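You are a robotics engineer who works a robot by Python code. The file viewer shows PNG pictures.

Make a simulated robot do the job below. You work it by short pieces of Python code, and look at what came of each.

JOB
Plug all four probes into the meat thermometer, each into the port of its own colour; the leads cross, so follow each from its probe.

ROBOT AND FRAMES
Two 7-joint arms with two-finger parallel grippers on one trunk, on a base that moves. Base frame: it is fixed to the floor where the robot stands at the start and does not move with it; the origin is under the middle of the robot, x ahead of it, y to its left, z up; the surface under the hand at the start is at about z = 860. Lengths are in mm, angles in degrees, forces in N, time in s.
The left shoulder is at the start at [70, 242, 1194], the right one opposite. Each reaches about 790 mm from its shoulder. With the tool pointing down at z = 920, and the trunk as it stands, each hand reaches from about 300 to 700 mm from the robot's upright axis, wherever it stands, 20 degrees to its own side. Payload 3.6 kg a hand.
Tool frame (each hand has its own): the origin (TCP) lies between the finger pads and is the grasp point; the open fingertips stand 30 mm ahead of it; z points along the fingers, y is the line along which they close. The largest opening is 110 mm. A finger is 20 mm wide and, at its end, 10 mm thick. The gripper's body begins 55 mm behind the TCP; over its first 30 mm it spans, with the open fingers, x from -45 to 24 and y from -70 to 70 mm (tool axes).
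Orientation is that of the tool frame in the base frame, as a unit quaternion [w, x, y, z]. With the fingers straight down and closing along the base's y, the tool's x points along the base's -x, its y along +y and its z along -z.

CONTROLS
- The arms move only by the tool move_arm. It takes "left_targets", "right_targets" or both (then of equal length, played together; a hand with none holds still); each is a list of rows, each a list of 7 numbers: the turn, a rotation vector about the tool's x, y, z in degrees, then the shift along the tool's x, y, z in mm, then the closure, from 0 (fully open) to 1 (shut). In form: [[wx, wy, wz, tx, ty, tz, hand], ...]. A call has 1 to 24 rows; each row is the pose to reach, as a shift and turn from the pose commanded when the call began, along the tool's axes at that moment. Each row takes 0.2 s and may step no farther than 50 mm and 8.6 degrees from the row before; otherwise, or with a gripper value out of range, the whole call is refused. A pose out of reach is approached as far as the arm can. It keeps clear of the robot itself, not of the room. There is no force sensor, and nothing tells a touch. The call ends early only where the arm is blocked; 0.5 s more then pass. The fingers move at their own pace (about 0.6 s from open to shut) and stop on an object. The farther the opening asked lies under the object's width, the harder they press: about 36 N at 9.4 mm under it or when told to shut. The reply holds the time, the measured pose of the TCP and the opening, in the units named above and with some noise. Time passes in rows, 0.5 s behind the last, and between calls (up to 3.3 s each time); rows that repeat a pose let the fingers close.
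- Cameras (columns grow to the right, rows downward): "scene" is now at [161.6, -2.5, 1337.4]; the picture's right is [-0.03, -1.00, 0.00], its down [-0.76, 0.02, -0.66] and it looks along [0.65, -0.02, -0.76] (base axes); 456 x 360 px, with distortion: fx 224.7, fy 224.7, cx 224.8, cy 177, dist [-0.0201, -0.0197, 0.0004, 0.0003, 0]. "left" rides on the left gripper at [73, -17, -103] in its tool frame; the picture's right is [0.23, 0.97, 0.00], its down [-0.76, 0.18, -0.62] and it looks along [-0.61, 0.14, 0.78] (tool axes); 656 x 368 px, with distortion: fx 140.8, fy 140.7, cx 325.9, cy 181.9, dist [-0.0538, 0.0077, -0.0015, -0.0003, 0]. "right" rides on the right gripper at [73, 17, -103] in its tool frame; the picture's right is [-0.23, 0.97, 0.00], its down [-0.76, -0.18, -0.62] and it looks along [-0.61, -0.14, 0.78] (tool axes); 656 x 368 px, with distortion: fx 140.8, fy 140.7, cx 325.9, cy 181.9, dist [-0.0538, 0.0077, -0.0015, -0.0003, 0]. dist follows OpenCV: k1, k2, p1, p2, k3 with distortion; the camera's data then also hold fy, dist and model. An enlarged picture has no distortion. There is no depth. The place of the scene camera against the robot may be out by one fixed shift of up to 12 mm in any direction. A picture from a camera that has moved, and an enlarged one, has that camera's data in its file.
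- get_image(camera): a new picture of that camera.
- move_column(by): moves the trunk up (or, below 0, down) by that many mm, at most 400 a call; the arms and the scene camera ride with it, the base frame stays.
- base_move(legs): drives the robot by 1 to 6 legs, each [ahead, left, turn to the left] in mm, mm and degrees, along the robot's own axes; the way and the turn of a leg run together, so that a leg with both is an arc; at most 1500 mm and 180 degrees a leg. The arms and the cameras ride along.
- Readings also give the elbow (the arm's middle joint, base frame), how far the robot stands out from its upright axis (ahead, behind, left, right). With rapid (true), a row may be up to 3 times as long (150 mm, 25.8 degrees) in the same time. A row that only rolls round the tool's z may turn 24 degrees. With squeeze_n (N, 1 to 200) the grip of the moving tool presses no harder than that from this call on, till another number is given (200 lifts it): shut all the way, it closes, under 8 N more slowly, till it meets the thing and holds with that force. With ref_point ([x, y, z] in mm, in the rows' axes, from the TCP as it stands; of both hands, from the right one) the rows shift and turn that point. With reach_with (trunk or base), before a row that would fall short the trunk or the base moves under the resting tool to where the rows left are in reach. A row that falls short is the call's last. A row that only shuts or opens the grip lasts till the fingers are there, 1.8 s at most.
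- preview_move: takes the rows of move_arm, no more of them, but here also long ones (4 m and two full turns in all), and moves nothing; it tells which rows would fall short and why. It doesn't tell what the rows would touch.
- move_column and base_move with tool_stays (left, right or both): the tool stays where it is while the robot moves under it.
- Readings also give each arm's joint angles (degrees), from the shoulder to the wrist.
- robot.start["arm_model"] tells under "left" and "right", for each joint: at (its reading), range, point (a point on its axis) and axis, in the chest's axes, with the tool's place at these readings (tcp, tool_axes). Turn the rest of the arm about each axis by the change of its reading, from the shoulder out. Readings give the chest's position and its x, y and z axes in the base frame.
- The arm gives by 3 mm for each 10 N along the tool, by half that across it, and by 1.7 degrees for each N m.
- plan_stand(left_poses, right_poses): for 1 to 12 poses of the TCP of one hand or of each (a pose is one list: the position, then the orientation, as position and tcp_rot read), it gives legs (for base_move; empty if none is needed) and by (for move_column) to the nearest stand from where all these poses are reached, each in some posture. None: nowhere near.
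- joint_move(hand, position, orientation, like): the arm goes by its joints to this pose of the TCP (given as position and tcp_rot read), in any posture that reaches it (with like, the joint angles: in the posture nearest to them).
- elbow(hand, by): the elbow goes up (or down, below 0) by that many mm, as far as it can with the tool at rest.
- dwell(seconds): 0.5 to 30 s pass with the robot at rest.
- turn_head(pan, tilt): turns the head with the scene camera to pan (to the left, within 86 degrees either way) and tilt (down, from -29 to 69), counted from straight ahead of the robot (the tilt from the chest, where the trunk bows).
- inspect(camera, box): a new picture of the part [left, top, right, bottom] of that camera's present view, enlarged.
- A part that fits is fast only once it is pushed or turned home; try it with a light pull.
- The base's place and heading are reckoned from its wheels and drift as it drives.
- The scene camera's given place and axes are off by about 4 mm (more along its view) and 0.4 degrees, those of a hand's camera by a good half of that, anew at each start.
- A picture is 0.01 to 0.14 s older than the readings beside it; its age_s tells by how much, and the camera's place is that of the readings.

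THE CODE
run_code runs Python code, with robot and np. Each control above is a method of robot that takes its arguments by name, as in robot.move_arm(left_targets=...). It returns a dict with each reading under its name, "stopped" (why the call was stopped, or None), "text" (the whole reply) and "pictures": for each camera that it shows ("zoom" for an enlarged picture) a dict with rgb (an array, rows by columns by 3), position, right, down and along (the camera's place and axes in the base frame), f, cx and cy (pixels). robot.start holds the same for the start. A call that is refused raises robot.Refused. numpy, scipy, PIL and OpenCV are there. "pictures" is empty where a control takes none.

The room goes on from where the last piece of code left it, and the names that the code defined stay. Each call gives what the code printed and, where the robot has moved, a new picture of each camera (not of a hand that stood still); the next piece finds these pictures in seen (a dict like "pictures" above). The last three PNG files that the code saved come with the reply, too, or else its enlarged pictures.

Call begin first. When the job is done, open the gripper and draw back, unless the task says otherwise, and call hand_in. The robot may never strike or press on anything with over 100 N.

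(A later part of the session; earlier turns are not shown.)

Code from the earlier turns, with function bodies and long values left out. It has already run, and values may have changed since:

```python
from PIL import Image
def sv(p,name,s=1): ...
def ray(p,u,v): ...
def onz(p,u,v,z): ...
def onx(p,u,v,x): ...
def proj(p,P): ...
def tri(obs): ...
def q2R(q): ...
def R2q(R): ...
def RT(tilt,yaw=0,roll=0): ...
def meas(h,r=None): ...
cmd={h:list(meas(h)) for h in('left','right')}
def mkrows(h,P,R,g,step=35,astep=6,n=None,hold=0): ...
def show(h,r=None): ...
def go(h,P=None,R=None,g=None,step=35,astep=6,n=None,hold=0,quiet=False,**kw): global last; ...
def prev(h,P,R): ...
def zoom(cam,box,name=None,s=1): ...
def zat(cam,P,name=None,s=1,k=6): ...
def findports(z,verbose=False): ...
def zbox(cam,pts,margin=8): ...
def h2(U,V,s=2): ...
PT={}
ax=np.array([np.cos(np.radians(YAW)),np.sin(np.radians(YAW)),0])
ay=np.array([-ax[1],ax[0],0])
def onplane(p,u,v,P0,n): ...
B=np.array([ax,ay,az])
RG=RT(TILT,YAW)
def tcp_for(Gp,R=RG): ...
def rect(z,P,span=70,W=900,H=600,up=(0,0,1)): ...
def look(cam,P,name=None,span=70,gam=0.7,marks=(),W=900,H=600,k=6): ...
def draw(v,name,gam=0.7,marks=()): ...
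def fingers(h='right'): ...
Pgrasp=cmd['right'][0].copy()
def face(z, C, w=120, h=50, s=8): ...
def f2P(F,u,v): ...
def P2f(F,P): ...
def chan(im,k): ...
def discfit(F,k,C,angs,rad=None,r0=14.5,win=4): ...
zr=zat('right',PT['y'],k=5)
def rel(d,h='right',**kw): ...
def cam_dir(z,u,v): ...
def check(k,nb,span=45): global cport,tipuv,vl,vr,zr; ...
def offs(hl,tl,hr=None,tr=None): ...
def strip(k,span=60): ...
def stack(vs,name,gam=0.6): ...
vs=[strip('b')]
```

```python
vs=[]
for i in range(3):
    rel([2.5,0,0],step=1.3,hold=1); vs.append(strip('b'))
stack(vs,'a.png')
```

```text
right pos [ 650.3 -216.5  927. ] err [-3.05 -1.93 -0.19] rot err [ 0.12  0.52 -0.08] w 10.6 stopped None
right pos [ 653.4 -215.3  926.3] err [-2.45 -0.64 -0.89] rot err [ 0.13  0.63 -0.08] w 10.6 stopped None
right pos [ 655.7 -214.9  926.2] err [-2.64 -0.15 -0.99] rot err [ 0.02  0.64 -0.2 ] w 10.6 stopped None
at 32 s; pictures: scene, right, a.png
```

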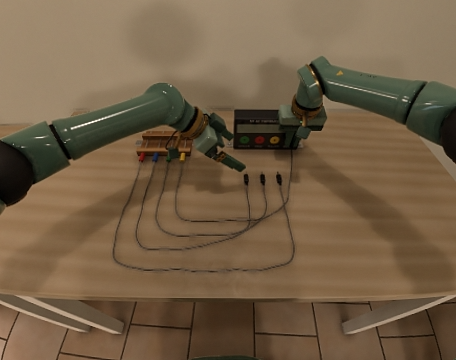

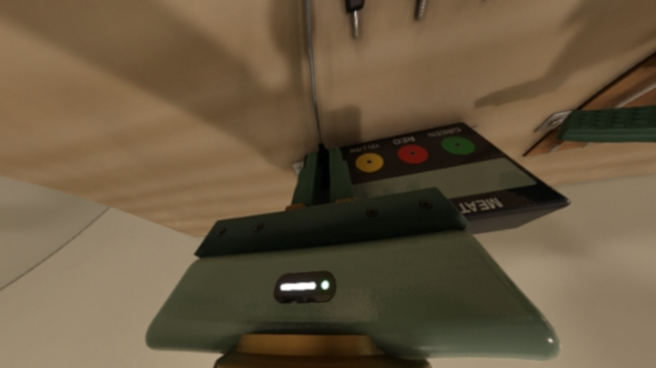

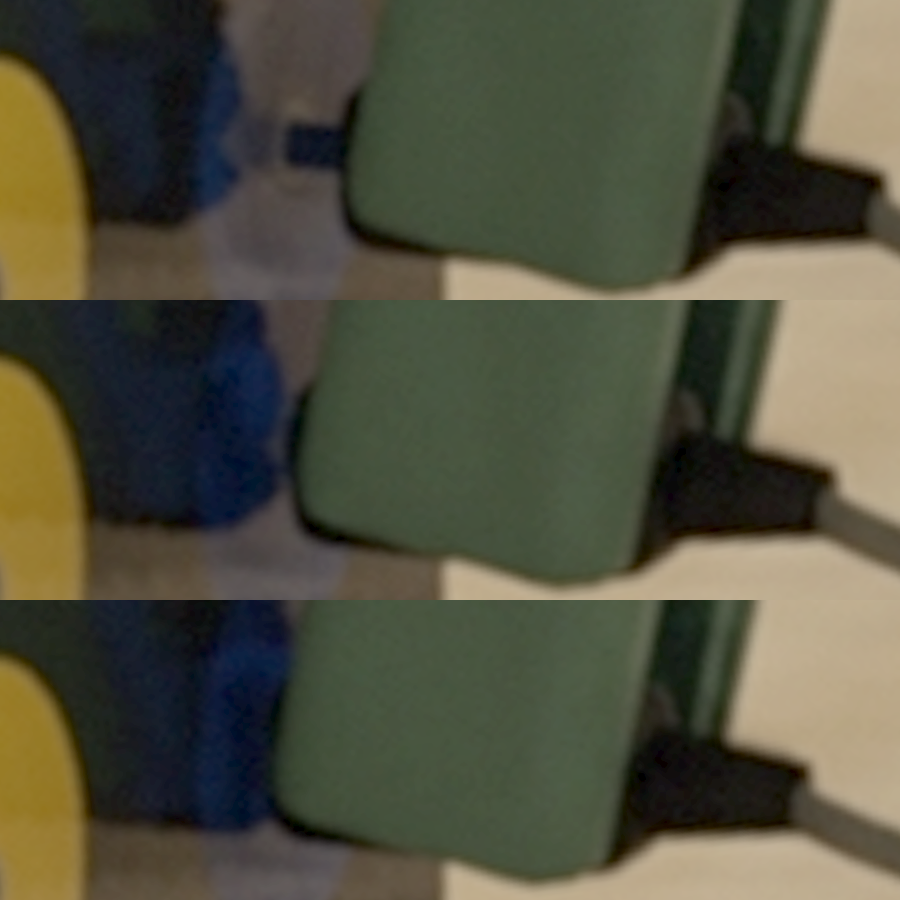

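```python
vs=[vs[-1]]
for i in range(2):
    rel([1.5,0,0],step=1.5,hold=1); vs.append(strip('b'))
stack(vs,'a.png')
```

```text
right pos [ 655.8 -215.   926.3] err [-4.04 -0.19 -0.89] rot err [ 0.13  0.75 -0.08] w 10.6 stopped None
right pos [ 656.  -214.9  926.4] err [-5.34 -0.04 -0.79] rot err [-0.1   0.98 -0.1 ] w 10.6 stopped None
at 33 s; pictures: scene, a.png
```

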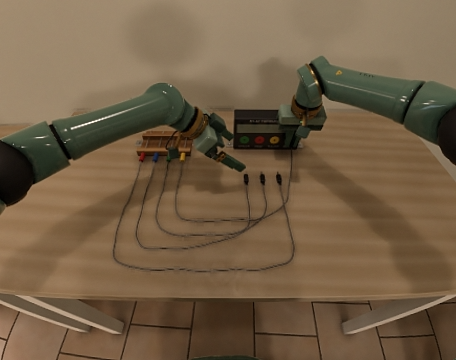

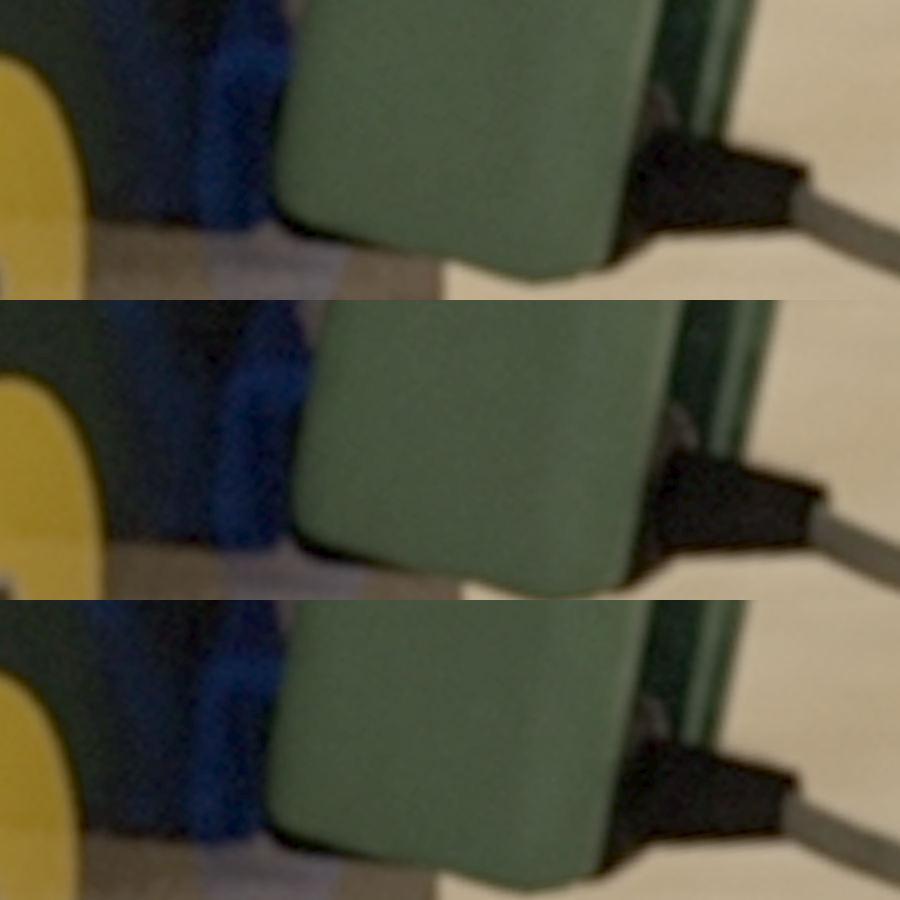

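```python
Pseat=cmd['right'][0].copy(); print(Pseat)
vs=[]
rel([-6,0,0],step=2,hold=1); vs.append(strip('b'))
rel([-1.5,0,0],hold=1); vs.append(strip('b'))
rel([-1.0,0,0],hold=1); vs.append(strip('b'))
stack(vs,'a.png')
```

```text
[ 661.34 -214.86  927.19]
right pos [ 655.5 -215.   926. ] err [ 0.15 -0.36 -1.19] rot err [ 0.    0.17 -0.09] w 10.6 stopped None
right pos [ 655.4 -215.   925.9] err [ 1.55 -0.41 -1.29] rot err [-0.   -0.06 -0.09] w 10.6 stopped None
right pos [ 655.3 -215.   925.8] err [ 2.45 -0.45 -1.39] rot err [-0.   -0.17 -0.09] w 10.6 stopped None
at 35 s; pictures: scene, a.png
```

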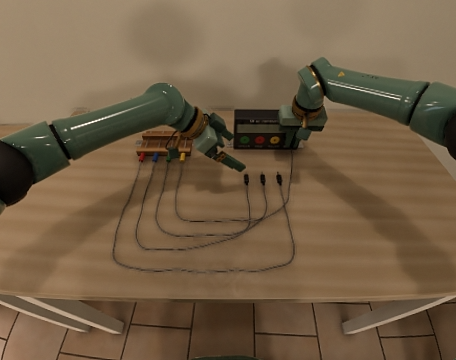

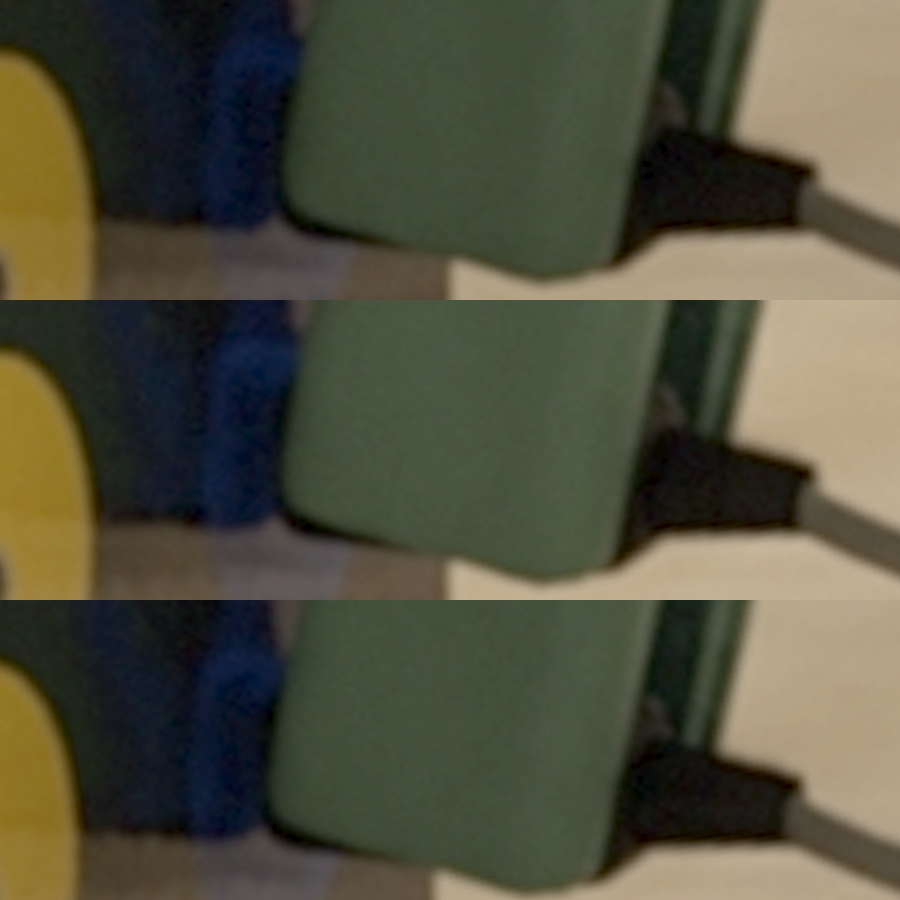

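```python
rel([5,0,0],step=2,hold=1)
rel([-3,0,0],step=2,hold=0)
go('right',g=0.76,hold=2)
rel([-12,0,25],step=10)
rel([-60,0,20],step=25,hold=1)
vl=look('left',PT['b']-20*ax,'a.png',90,gam=0.55)
vr=look('right',PT['b']-20*ax,'b.png',110,gam=0.55)
```

```text
right pos [ 655.7 -215.   926.2] err [-2.14 -0.27 -0.99] rot err [ 0.14  0.52 -0.19] w 10.6 stopped None
right pos [ 655.5 -214.9  926. ] err [ 0.65 -0.28 -1.19] rot err [ 0.01  0.05 -0.2 ] w 10.6 stopped None
right pos [ 656.  -214.3  925.8] err [ 1.15  0.32 -1.39] rot err [ 0.01 -0.29 -0.2 ] w 26.9 stopped None
right pos [ 643.1 -212.8  951.7] err [ 0.25  1.38 -0.49] rot err [ 0.  -0.4 -0.2] w 26.9 stopped None
right pos [ 583.9 -211.8  971.5] err [ 1.01  0.19 -0.69] rot err [ 0.  -0.4 -0.2] w 26.9 stopped None
at 40 s; pictures: scene, right, a.png, b.png
```

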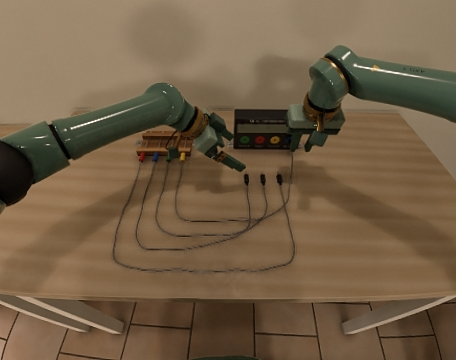

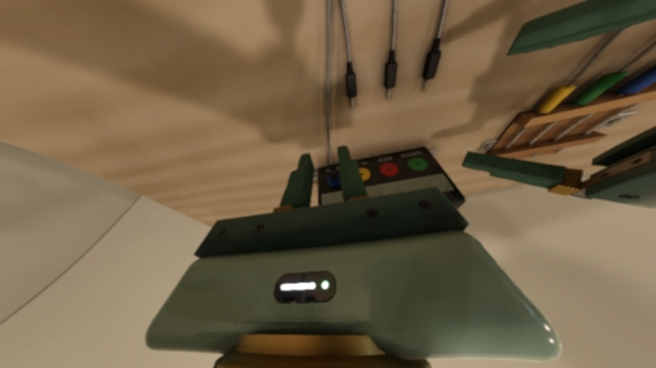

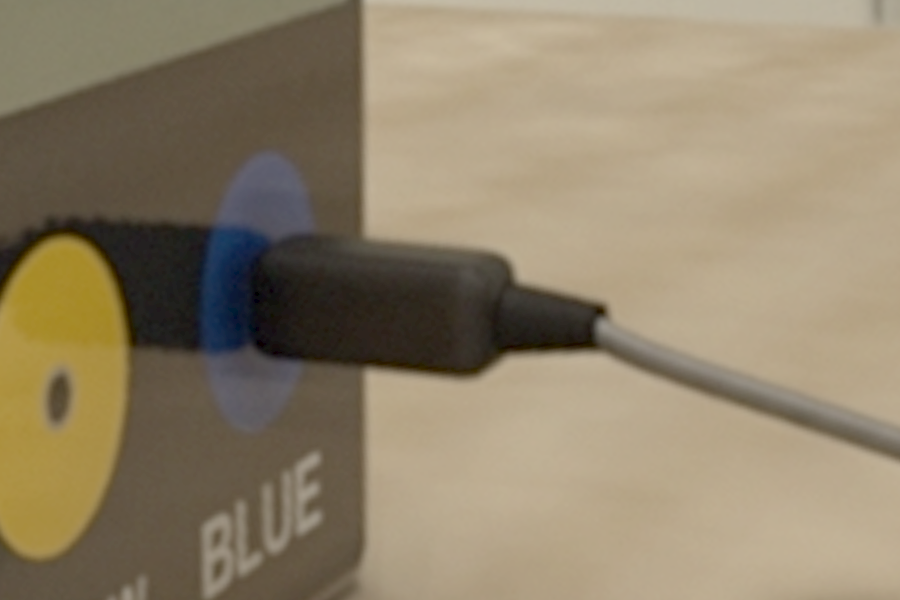

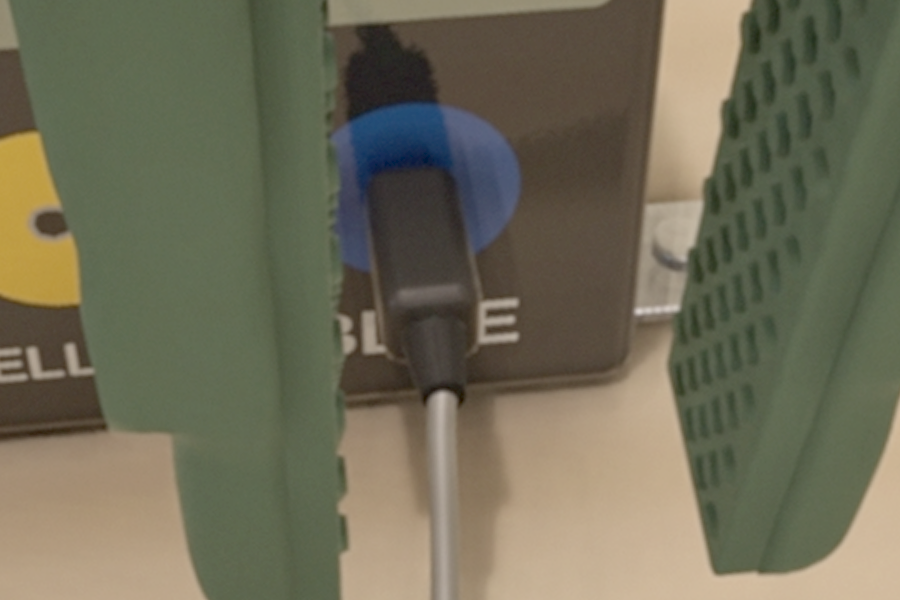

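```python
go('left',[520,70,950],RT(45,-80),hold=1)
dG=Pgrasp-PT['t3']; print(dG)
def Pg(j): 
    P=PT['t%d'%j]+dG; P[2]=Pgrasp[2]; return P
go('right',Pg(1)+[0,0,40],RG,g=0.73,step=25)
go('right',Pg(1)+[0,0,14],RG,step=10,hold=2)
G=PT['t1']-27*ax
vl=look('left',G+[0,0,5],'a.png',110)
vr=look('right',G+[0,0,5],'b.png',90)
```

```text
left pos [518.9  70.3 947.4] err [-1.1  0.3 -2.6] rot err [0.2  0.07 0.08] w 109.9 stopped None
[-33.67   2.54  30.47]
right pos [ 548.6 -120.8  934.7] err [1.62 0.36 0.86] rot err [-0.1  -0.29 -0.33] w 29.6 stopped None
right pos [ 546.2 -121.9  909.2] err [-0.78 -0.74  1.36] rot err [-0.1  -0.29 -0.33] w 29.6 stopped None
at 44 s; pictures: scene, right, left, a.png, b.png
```

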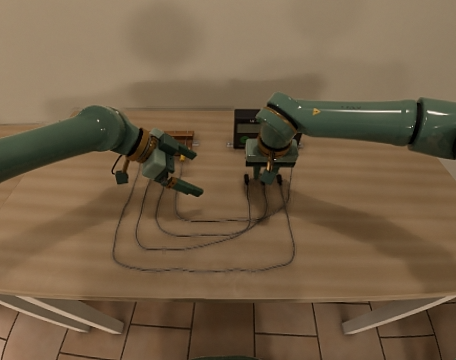

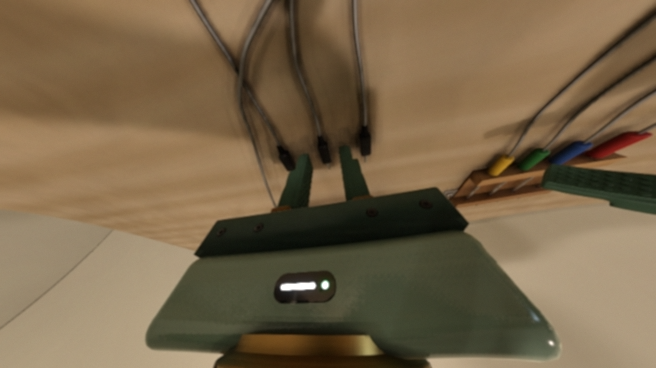

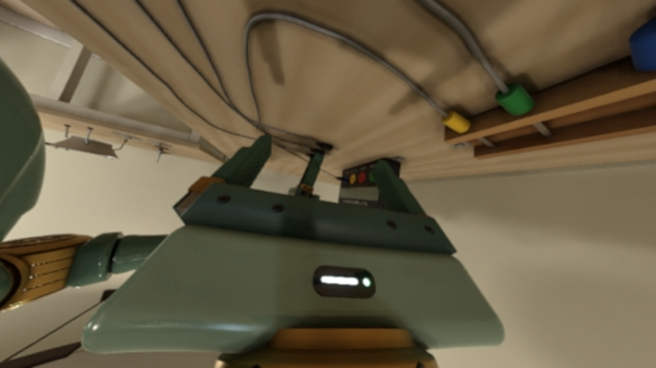

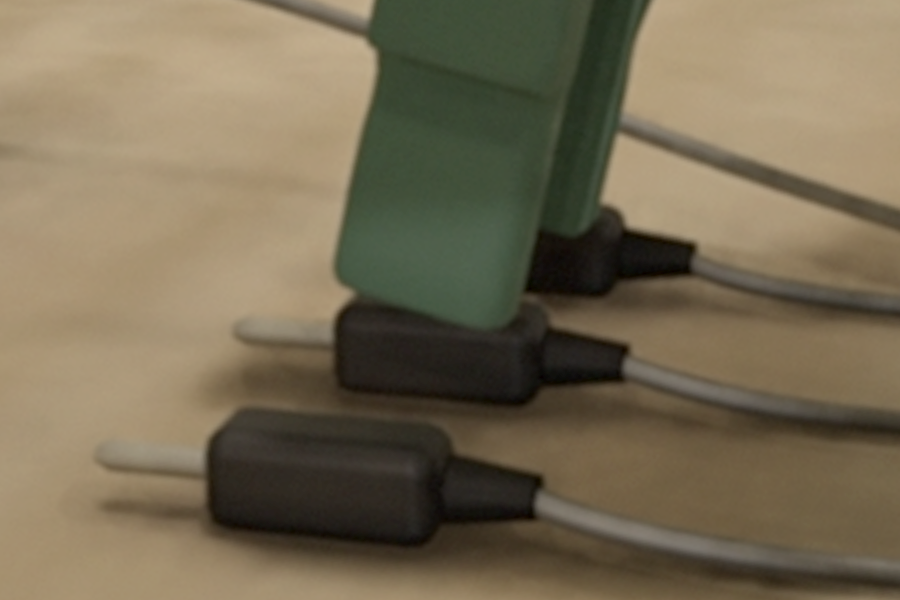

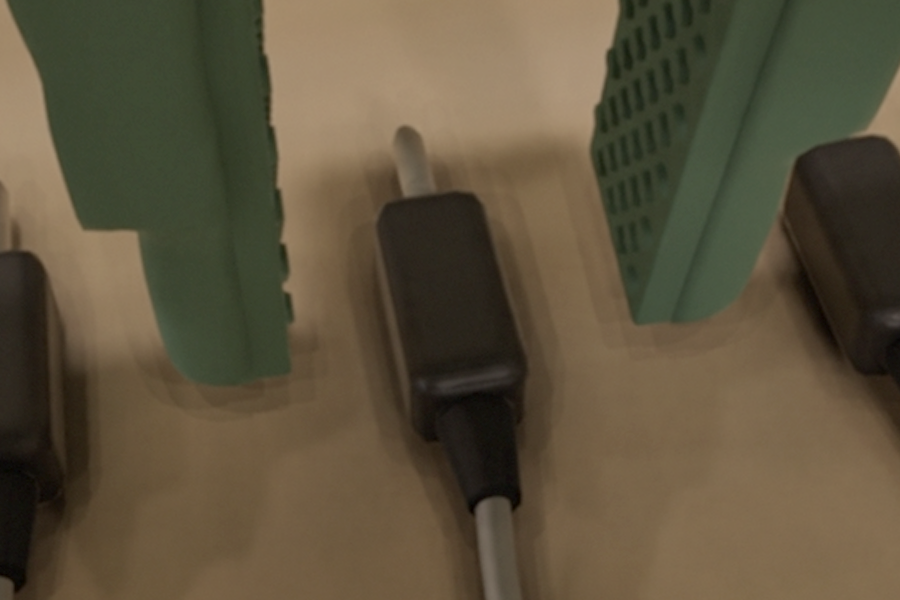

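```python
def graspoff(cl,cr,tl,tr,bl,br):
    c,e=tri([(vl,*cl),(vr,*cr)]); t,e2=tri([(vl,*tl),(vr,*tr)]); b,e3=tri([(vl,*bl),(vr,*br)])
    d1=np.array([-38.3,-17.9,-4.4])-B@(c-t); d2=np.array([12.2,-17.56,-3.65])-B@(c-b)
    print(e,e2,e3,'plug vec',B@(t-b),'move',d1,d2); return (d1+d2)/2
d=graspoff((578,236),(637,323),(236,329),(406,129),(627,364),(493,503))
```

```text
[1.04, 1.04] [1.12, 1.12] [0.83, 0.83] plug vec [50.21 -0.04  0.41] move [  1.98  -2.32 -15.15] [  2.26  -1.94 -14.81]
at 44 s; pictures: none, as the robot has not moved
```

```python
rel([1.7,-2.2,-7],step=7)
rel([0,0,-7.7],step=4,hold=2)
v0=look('left',G+[0,0,5],None,110,H=300)
go('right',g=0.84,hold=1)
go('right',g=1.0,hold=3,squeeze_n=60)
vl=look('left',G+[0,0,5],None,110,H=300); stack([v0,vl],'a.png')
vr=look('right',G+[0,0,5],'b.png',90)
Pgrasp1=cmd['right'][0].copy(); print(Pgrasp1)
```

```text
right pos [ 549.3 -124.2  902.4] err [ 0.7  -0.77  1.56] rot err [ 0.01 -0.29 -0.2 ] w 29.6 stopped None
right pos [ 549.5 -123.2  893.2] err [0.9  0.23 0.06] rot err [-0.1  -0.29 -0.33] w 29.6 stopped None
right pos [ 549.4 -122.9  892.9] err [ 0.8   0.53 -0.24] rot err [-0.11 -0.17 -0.22] w 17.9 stopped None
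right pos [ 549.4 -122.7  892.9] err [ 0.8   0.73 -0.24] rot err [-0.11 -0.17 -0.22] w 10.8 stopped None
[ 548.6  -123.43  893.14]
at 48 s; pictures: scene, right, a.png, b.png
```

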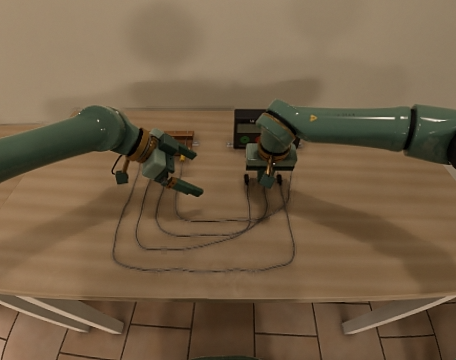

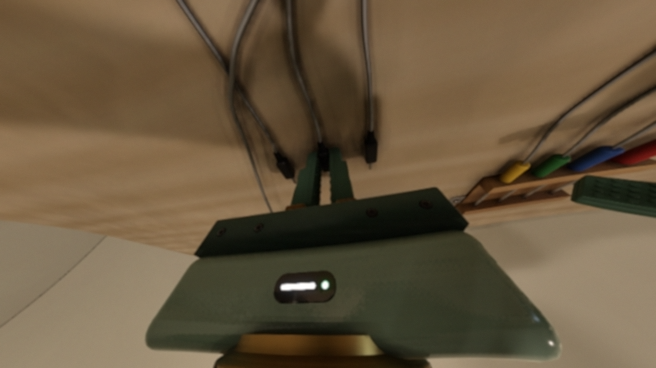

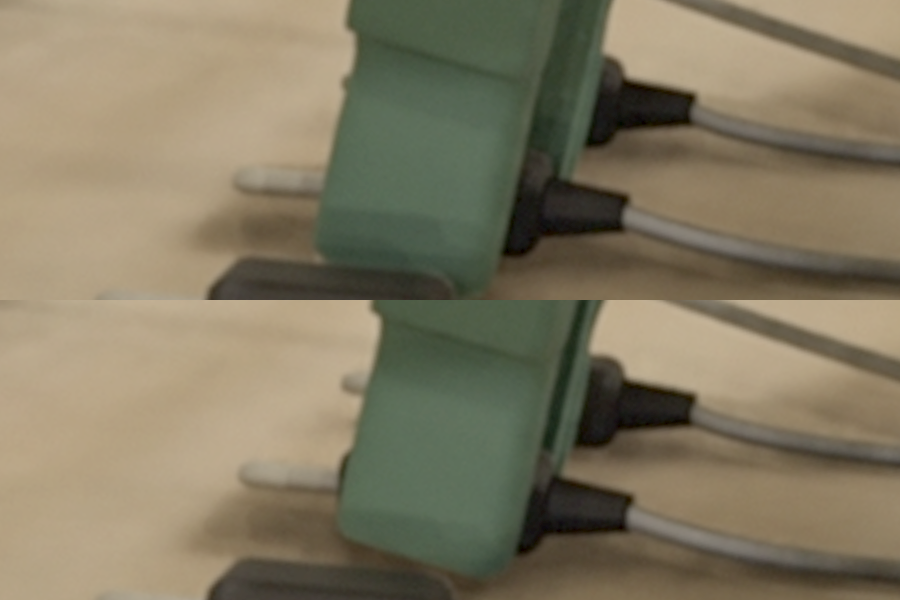

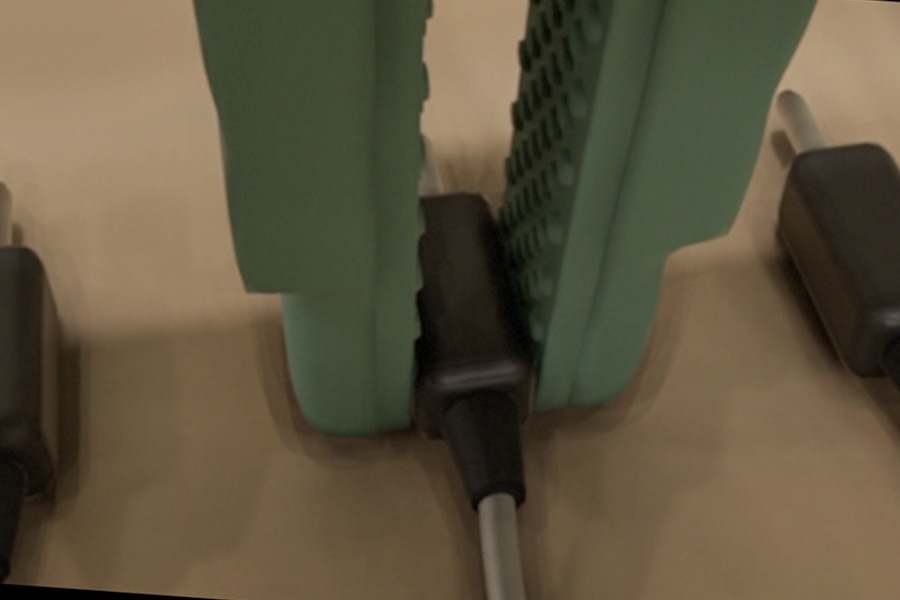

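```python
Pmouth={'b':Pseat-20.7*ax}
for k,n in (('y',1),('r',2),('g',3)): Pmouth[k]=Pmouth['b']+45.9*n*ay
go('right',Pgrasp1+[0,0,33]+15*ax,RG,step=12)
go('right',Pmouth['y']-18*ax+42*ay,RG,step=15)
go('right',Pmouth['y']-14*ax,RG,step=12)
go('left',[585,10,950],RT(45,-80),hold=1)
go('right',Pmouth['y']-6*ax,RG,step=4,hold=2)
check('y','r')
```

```text
right pos [ 564.3 -123.8  925.4] err [ 0.71  0.18 -0.74] rot err [ 0.01 -0.17 -0.2 ] w 10.8 stopped None
right pos [ 627.1 -125.   926.7] err [ 1.21  0.6  -0.49] rot err [ 0.01 -0.17 -0.2 ] w 10.8 stopped None
right pos [ 628.7 -167.8  926.9] err [ 0.35 -0.08 -0.29] rot err [ 0.01 -0.17 -0.2 ] w 10.8 stopped None
left pos [583.9   9.8 949.9] err [-1.1 -0.2 -0.1] rot err [ 0.16  0.18 -0.05] w 109.9 stopped None
right pos [ 635.7 -168.6  926.4] err [-0.64 -0.59 -0.79] rot err [-0.11 -0.17 -0.22] w 10.8 stopped None
port [ 678.14 -170.21  898.41] 0.5609583044614119 [366.36 175.22] tip [393.26 265.68]
at 53 s; pictures: scene, right, left, a.png, b.png
```

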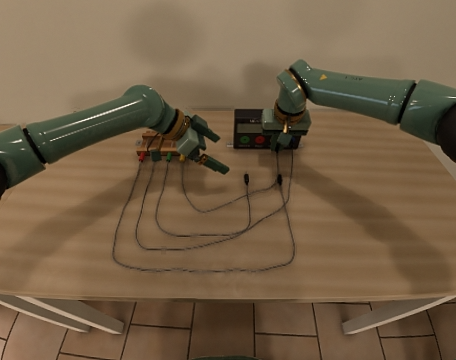

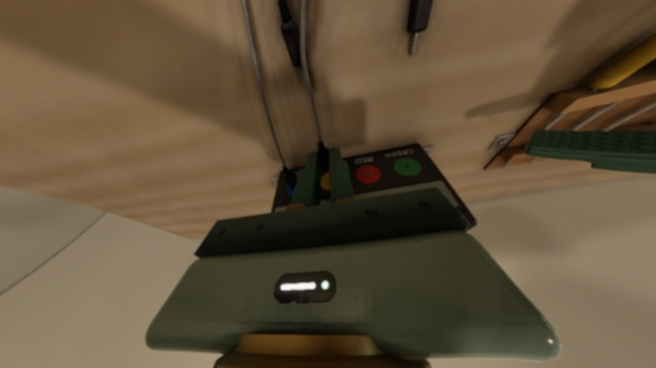

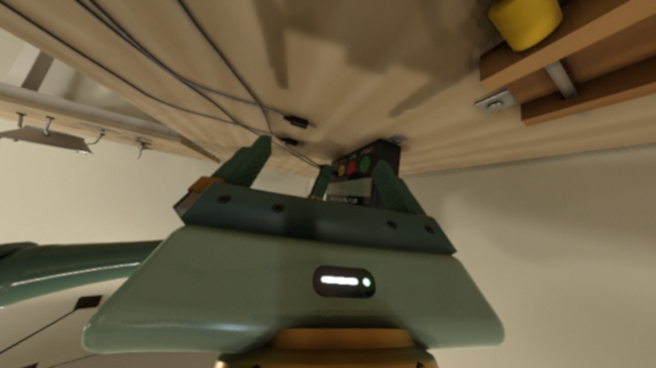

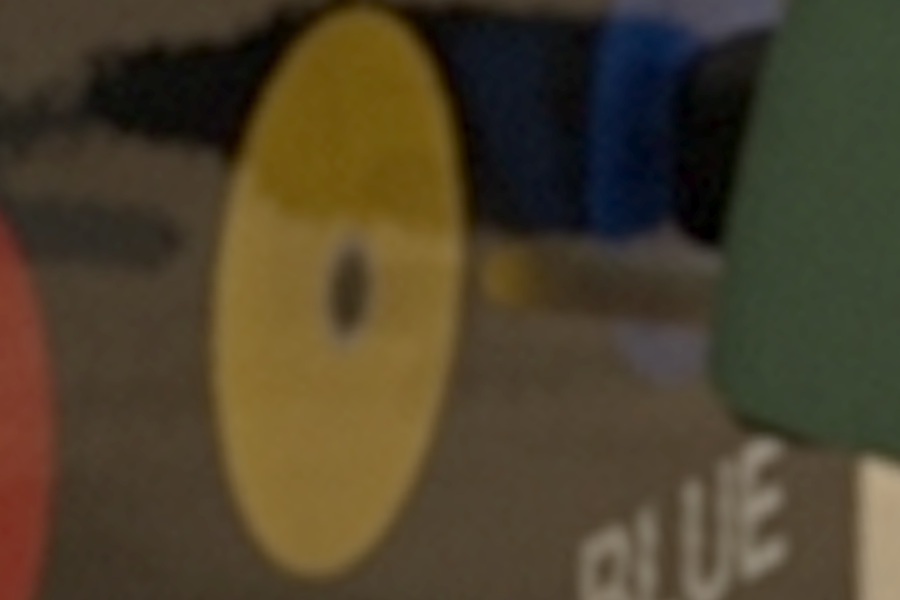

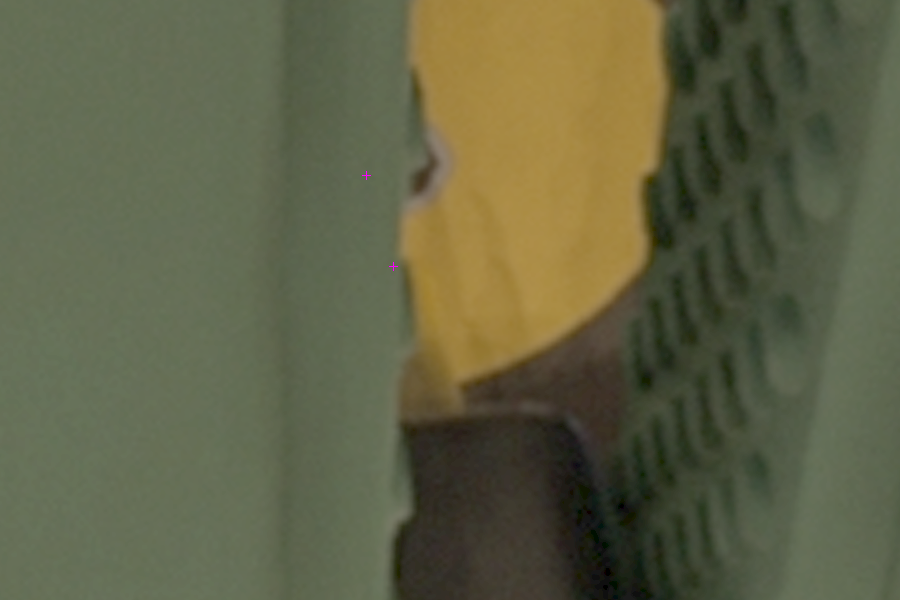

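```python
d=offs((346,292),(513,277),(384,166),(405,288))
rel([d[0]-3.5,d[1],d[2]],step=2,hold=2)
def check(k,nb,span=45):
    global vl,vr,zr
    vl=look('left',PT[k]-6*ax,'a.png',span,gam=0.6)
    zr=zat('right',PT[k]-8*ax,k=6); vr=rect(zr,PT[k]-8*ax,30); draw(vr,'b.png',0.55)
check('y','r')
```

```text
hole - tipcentre [ 9.66 -0.59 -1.53] [0.76, 0.76] [0.44, 0.44]
right pos [ 643.  -169.7  924.3] err [ 0.52 -0.87 -1.36] rot err [-0.11 -0.17 -0.22] w 10.8 stopped None
at 55 s; pictures: scene, right, a.png, b.png
```

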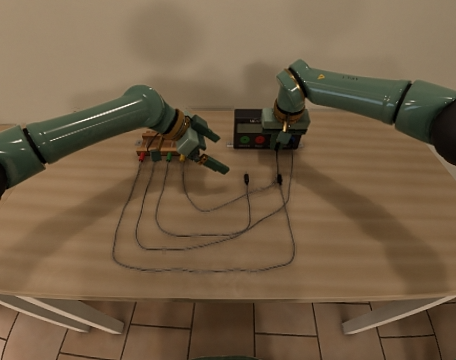

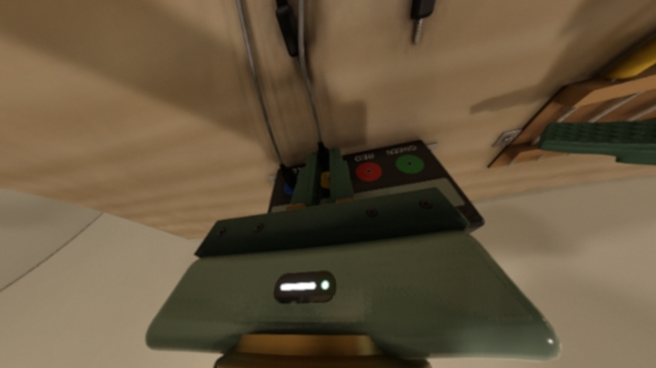

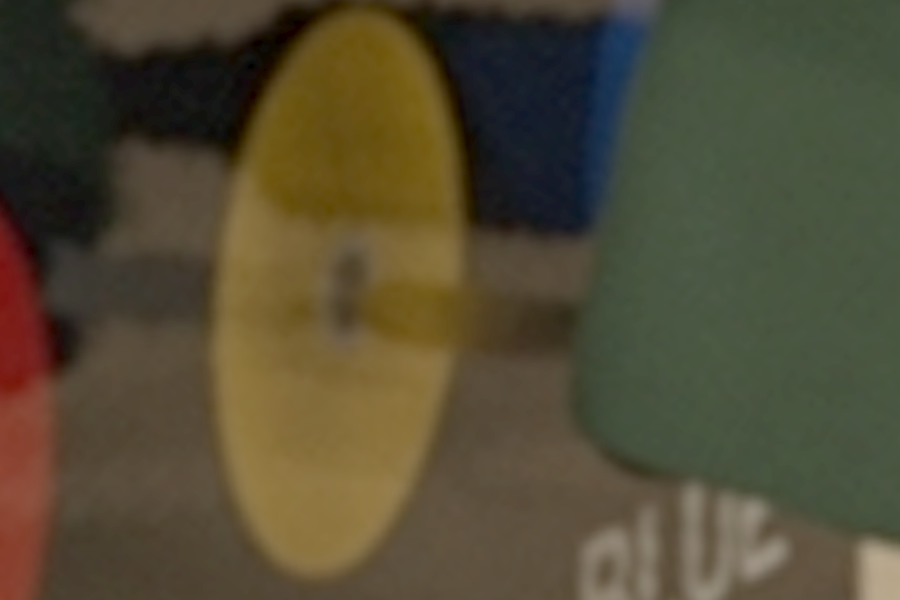

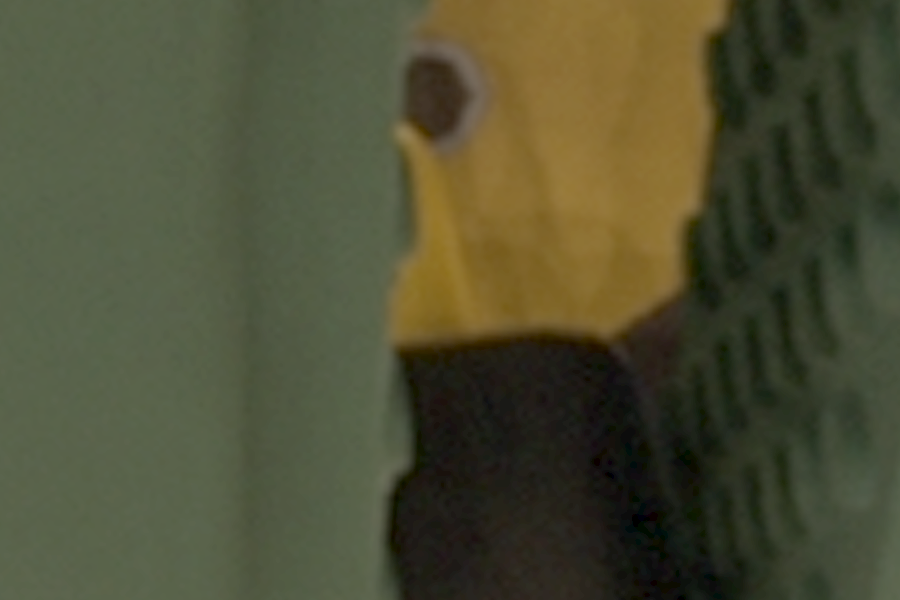

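```python
d=offs((346,291),(392,310),(398,97),(395,168))
rel([0.5,d[1]*0.7,d[2]*0.8],hold=1)
check('y','r')
```

```text
hole - tipcentre [ 2.85 -0.56  0.64] [0.95, 0.95] [0.91, 0.91]
right pos [ 643.5 -169.9  924.5] err [ 0.54 -0.66 -1.67] rot err [-0.11 -0.17 -0.22] w 10.8 stopped None
at 55 s; pictures: scene, a.png, b.png
```

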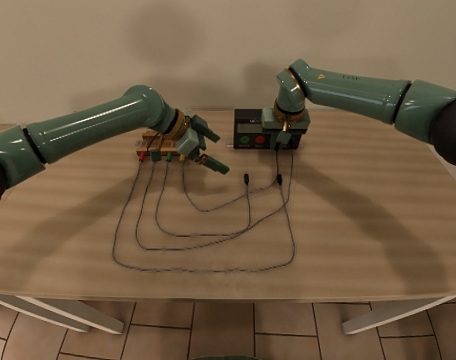

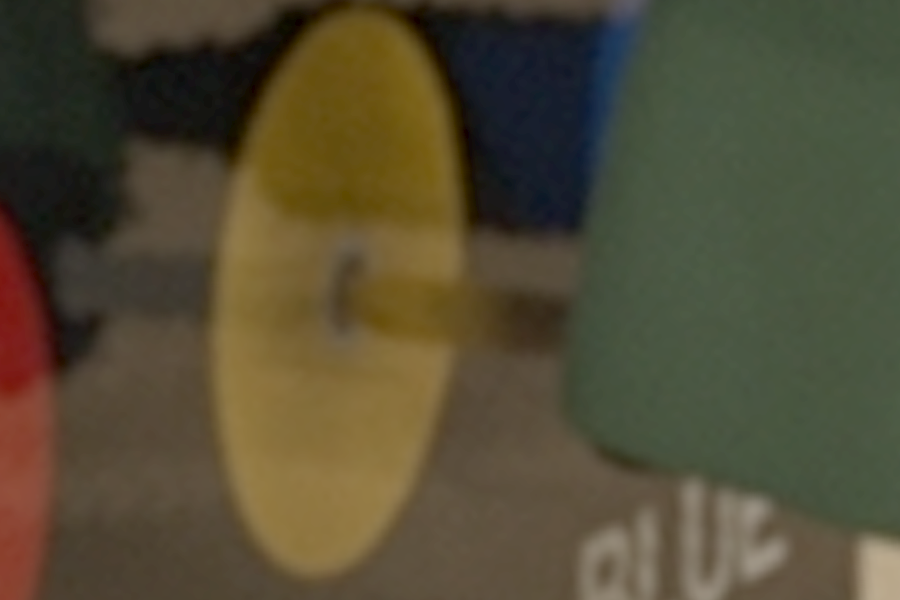

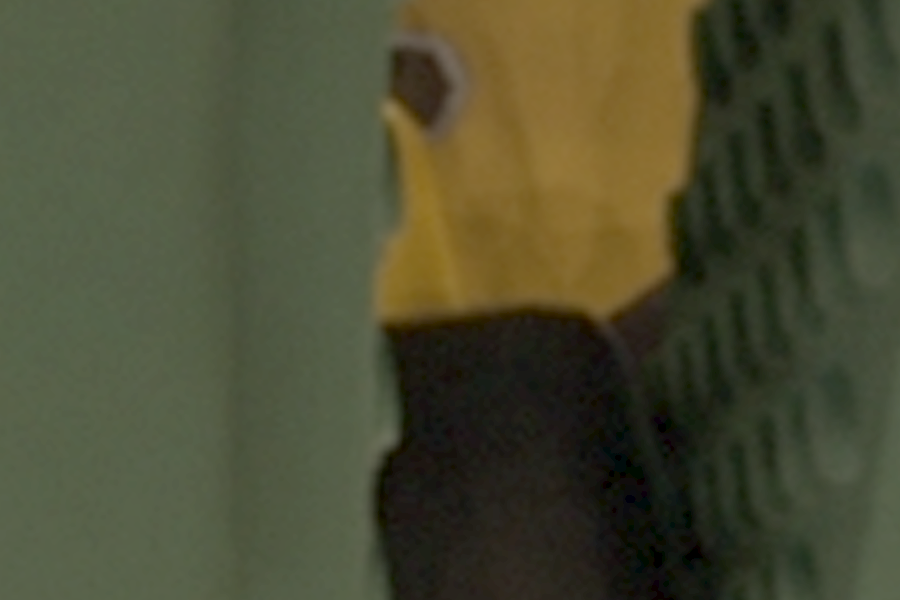

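```python
rel([0.5,-0.15,0.35],hold=0)
Pmouth['y']=cmd['right'][0].copy()
vs=[]
for dd in (4,4):
    rel([dd,0,0],step=1.4,hold=1); vs.append(strip('y'))
stack(vs,'a.png')
zr=zat('right',PT['y']-8*ax,k=6); vr=rect(zr,PT['y']-8*ax,30); draw(vr,'b.png',0.55)
```

```text
right pos [ 643.5 -169.8  924.6] err [ 0.04 -0.39 -1.92] rot err [-0.11 -0.17 -0.22] w 10.8 stopped None
right pos [ 648.3 -170.   924.8] err [ 0.84 -0.45 -1.72] rot err [-0.09  0.06 -0.33] w 10.8 stopped None
right pos [ 651.4 -170.4  925.4] err [-0.05 -0.7  -1.12] rot err [-0.09  0.06 -0.33] w 10.8 stopped None
at 57 s; pictures: scene, right, a.png, b.png
```

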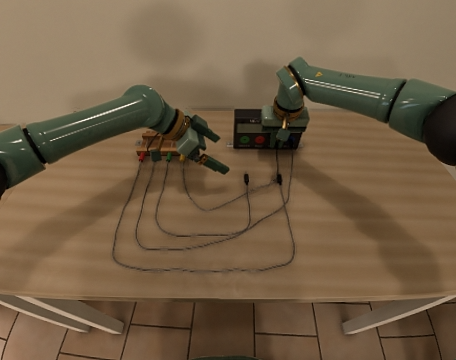

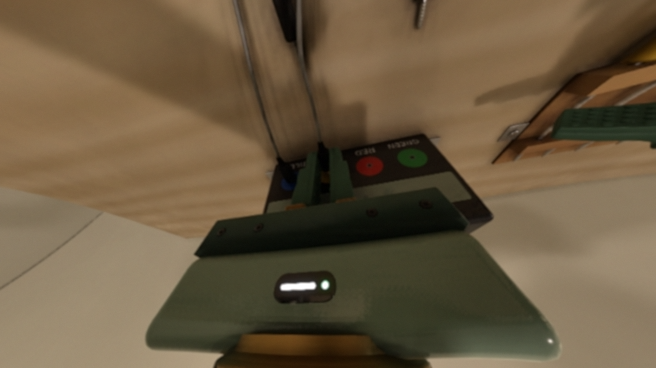

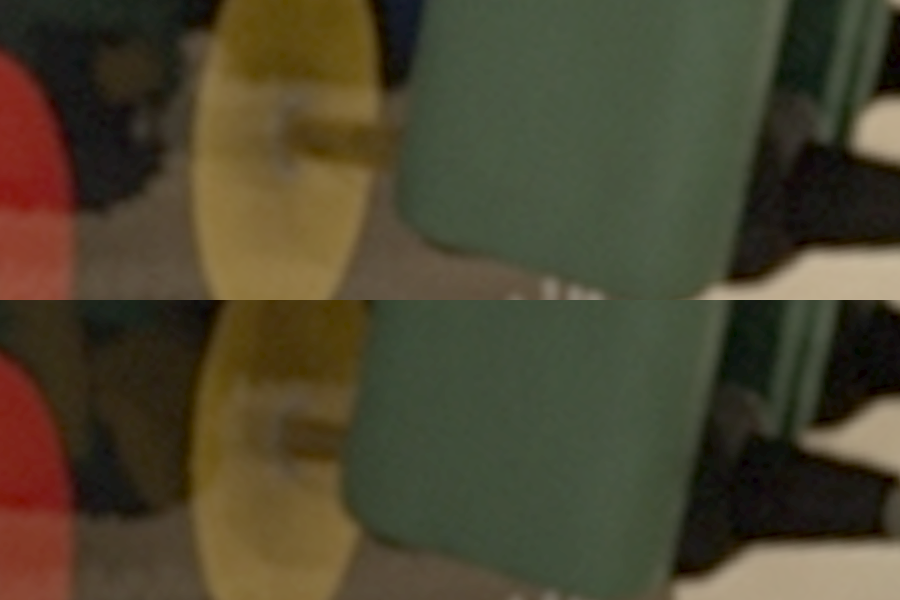

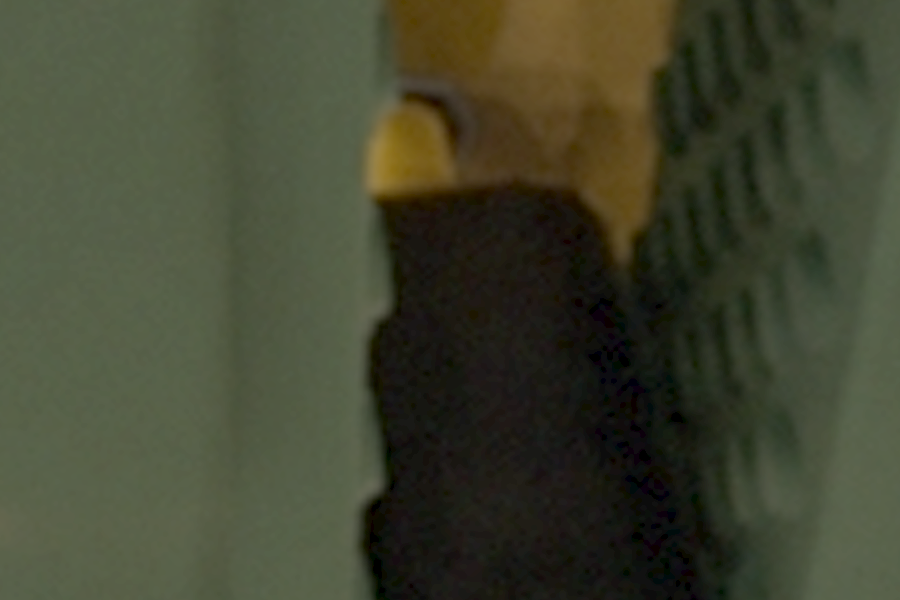

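```python
vs=[]
for dd in (5,3.5,2,1.5):
    rel([dd,0,0],step=1.4,hold=1); vs.append(strip('y'))
stack(vs,'a.png')
```

```text
right pos [ 653.5 -170.   926.9] err [-2.95 -0.12  0.38] rot err [-0.3   0.41 -0.47] w 10.8 stopped None
right pos [ 657.1 -170.8  924.9] err [-2.85 -0.79 -1.62] rot err [-0.3   0.41 -0.47] w 10.8 stopped None
right pos [ 659.2 -171.4  925.4] err [-2.75 -1.31 -1.12] rot err [-0.3   0.53 -0.47] w 10.8 stopped None
right pos [ 659.4 -171.4  925.6] err [-4.04 -1.26 -0.92] rot err [-0.18  0.87 -0.46] w 10.8 stopped None
at 61 s; pictures: scene, right, a.png
```

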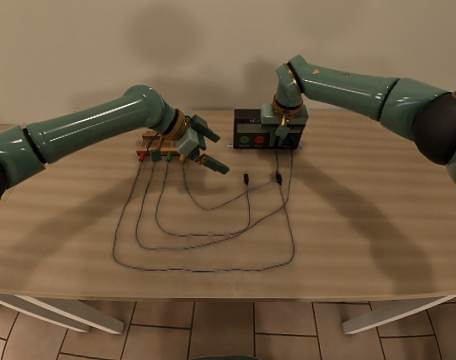

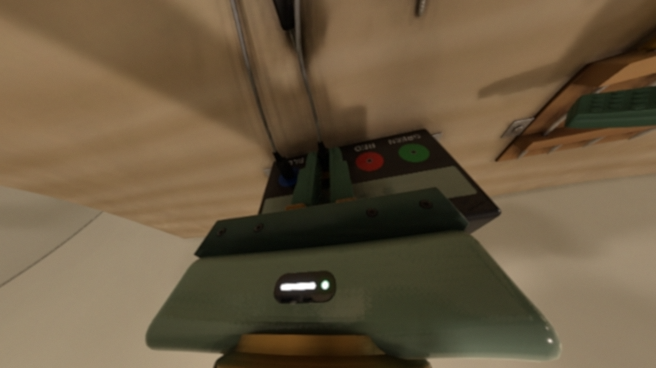

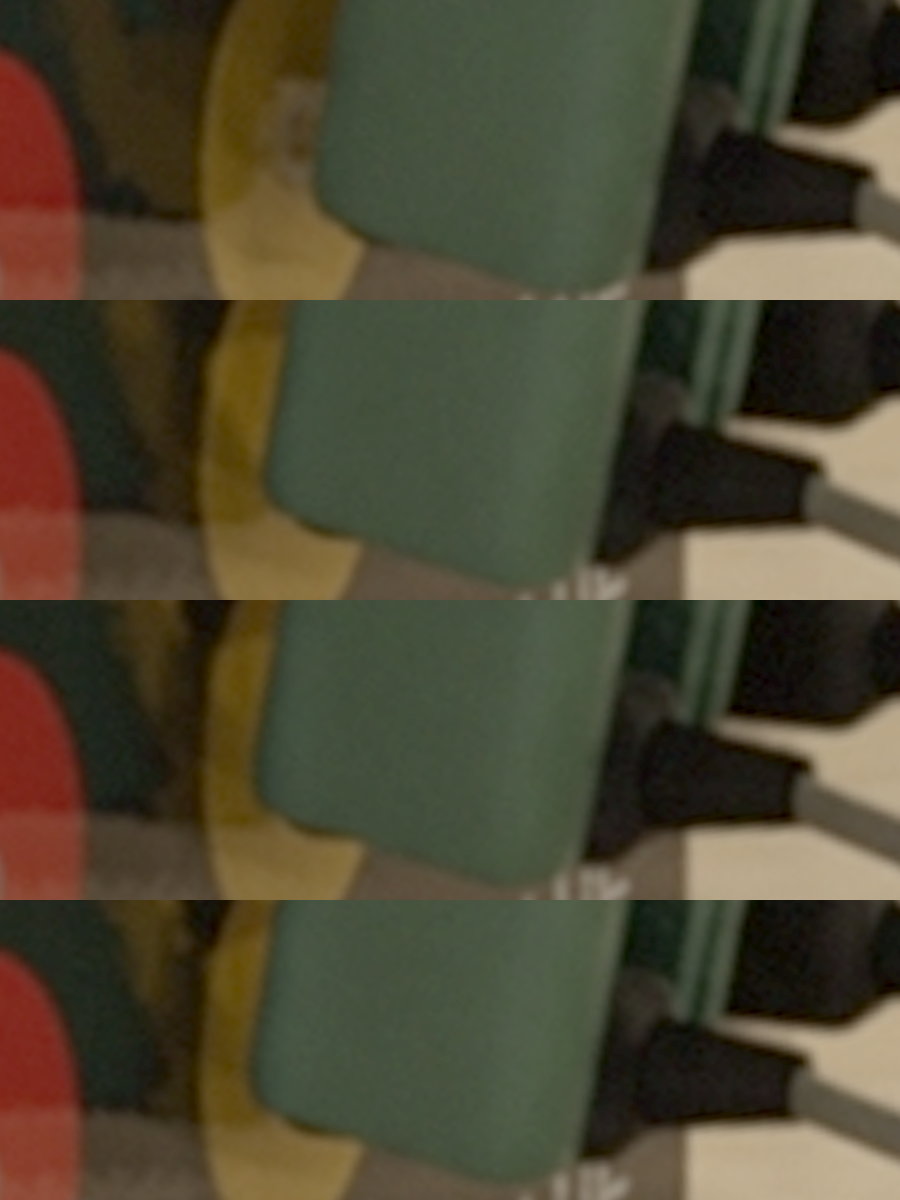

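```python
vs=[]
rel([1.2,0,0],hold=1); vs.append(strip('y'))
rel([-7.5,0,0],step=2,hold=1); vs.append(strip('y'))
rel([5,0,0],step=2,hold=1)
rel([-3.2,0,0],step=2,hold=0)
go('right',g=0.76,hold=2); vs.append(strip('y'))
rel([-12,0,25],step=10)
rel([-70,10,30],step=25,hold=1); vs.append(strip('y'))
stack(vs,'a.png')
vr=look('right',PT['t2']-30*ax,'b.png',200,gam=0.6,k=2.5)
z=zoom('scene',[170,130,320,250],'c.png',2)
```

```text
right pos [ 659.5 -171.4  925.7] err [-5.14 -1.22 -0.82] rot err [-0.19  0.98 -0.34] w 10.8 stopped None
right pos [ 658.9 -171.5  925.2] err [ 1.75 -1.59 -1.32] rot err [-0.21 -0.06 -0.34] w 10.8 stopped None
right pos [ 659.3 -171.5  925.5] err [-2.85 -1.41 -1.02] rot err [-0.09  0.52 -0.21] w 10.8 stopped None
right pos [ 659.2 -171.5  925.3] err [ 0.25 -1.52 -1.22] rot err [ 0.03  0.29 -0.32] w 10.8 stopped None
right pos [ 659.5 -171.9  926.4] err [ 0.55 -1.92 -0.12] rot err [-0.16 -0.29  0.24] w 26.7 stopped None
right pos [ 649.2 -170.7  950.7] err [ 2.24 -1.16 -0.82] rot err [-0.16 -0.29  0.24] w 26.7 stopped None
right pos [ 577.9 -157.8  981.2] err [ 0.53 -0.82 -0.32] rot err [-0.16 -0.29  0.24] w 26.7 stopped None
at 67 s; pictures: scene, right, a.png, b.png, c.png
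```

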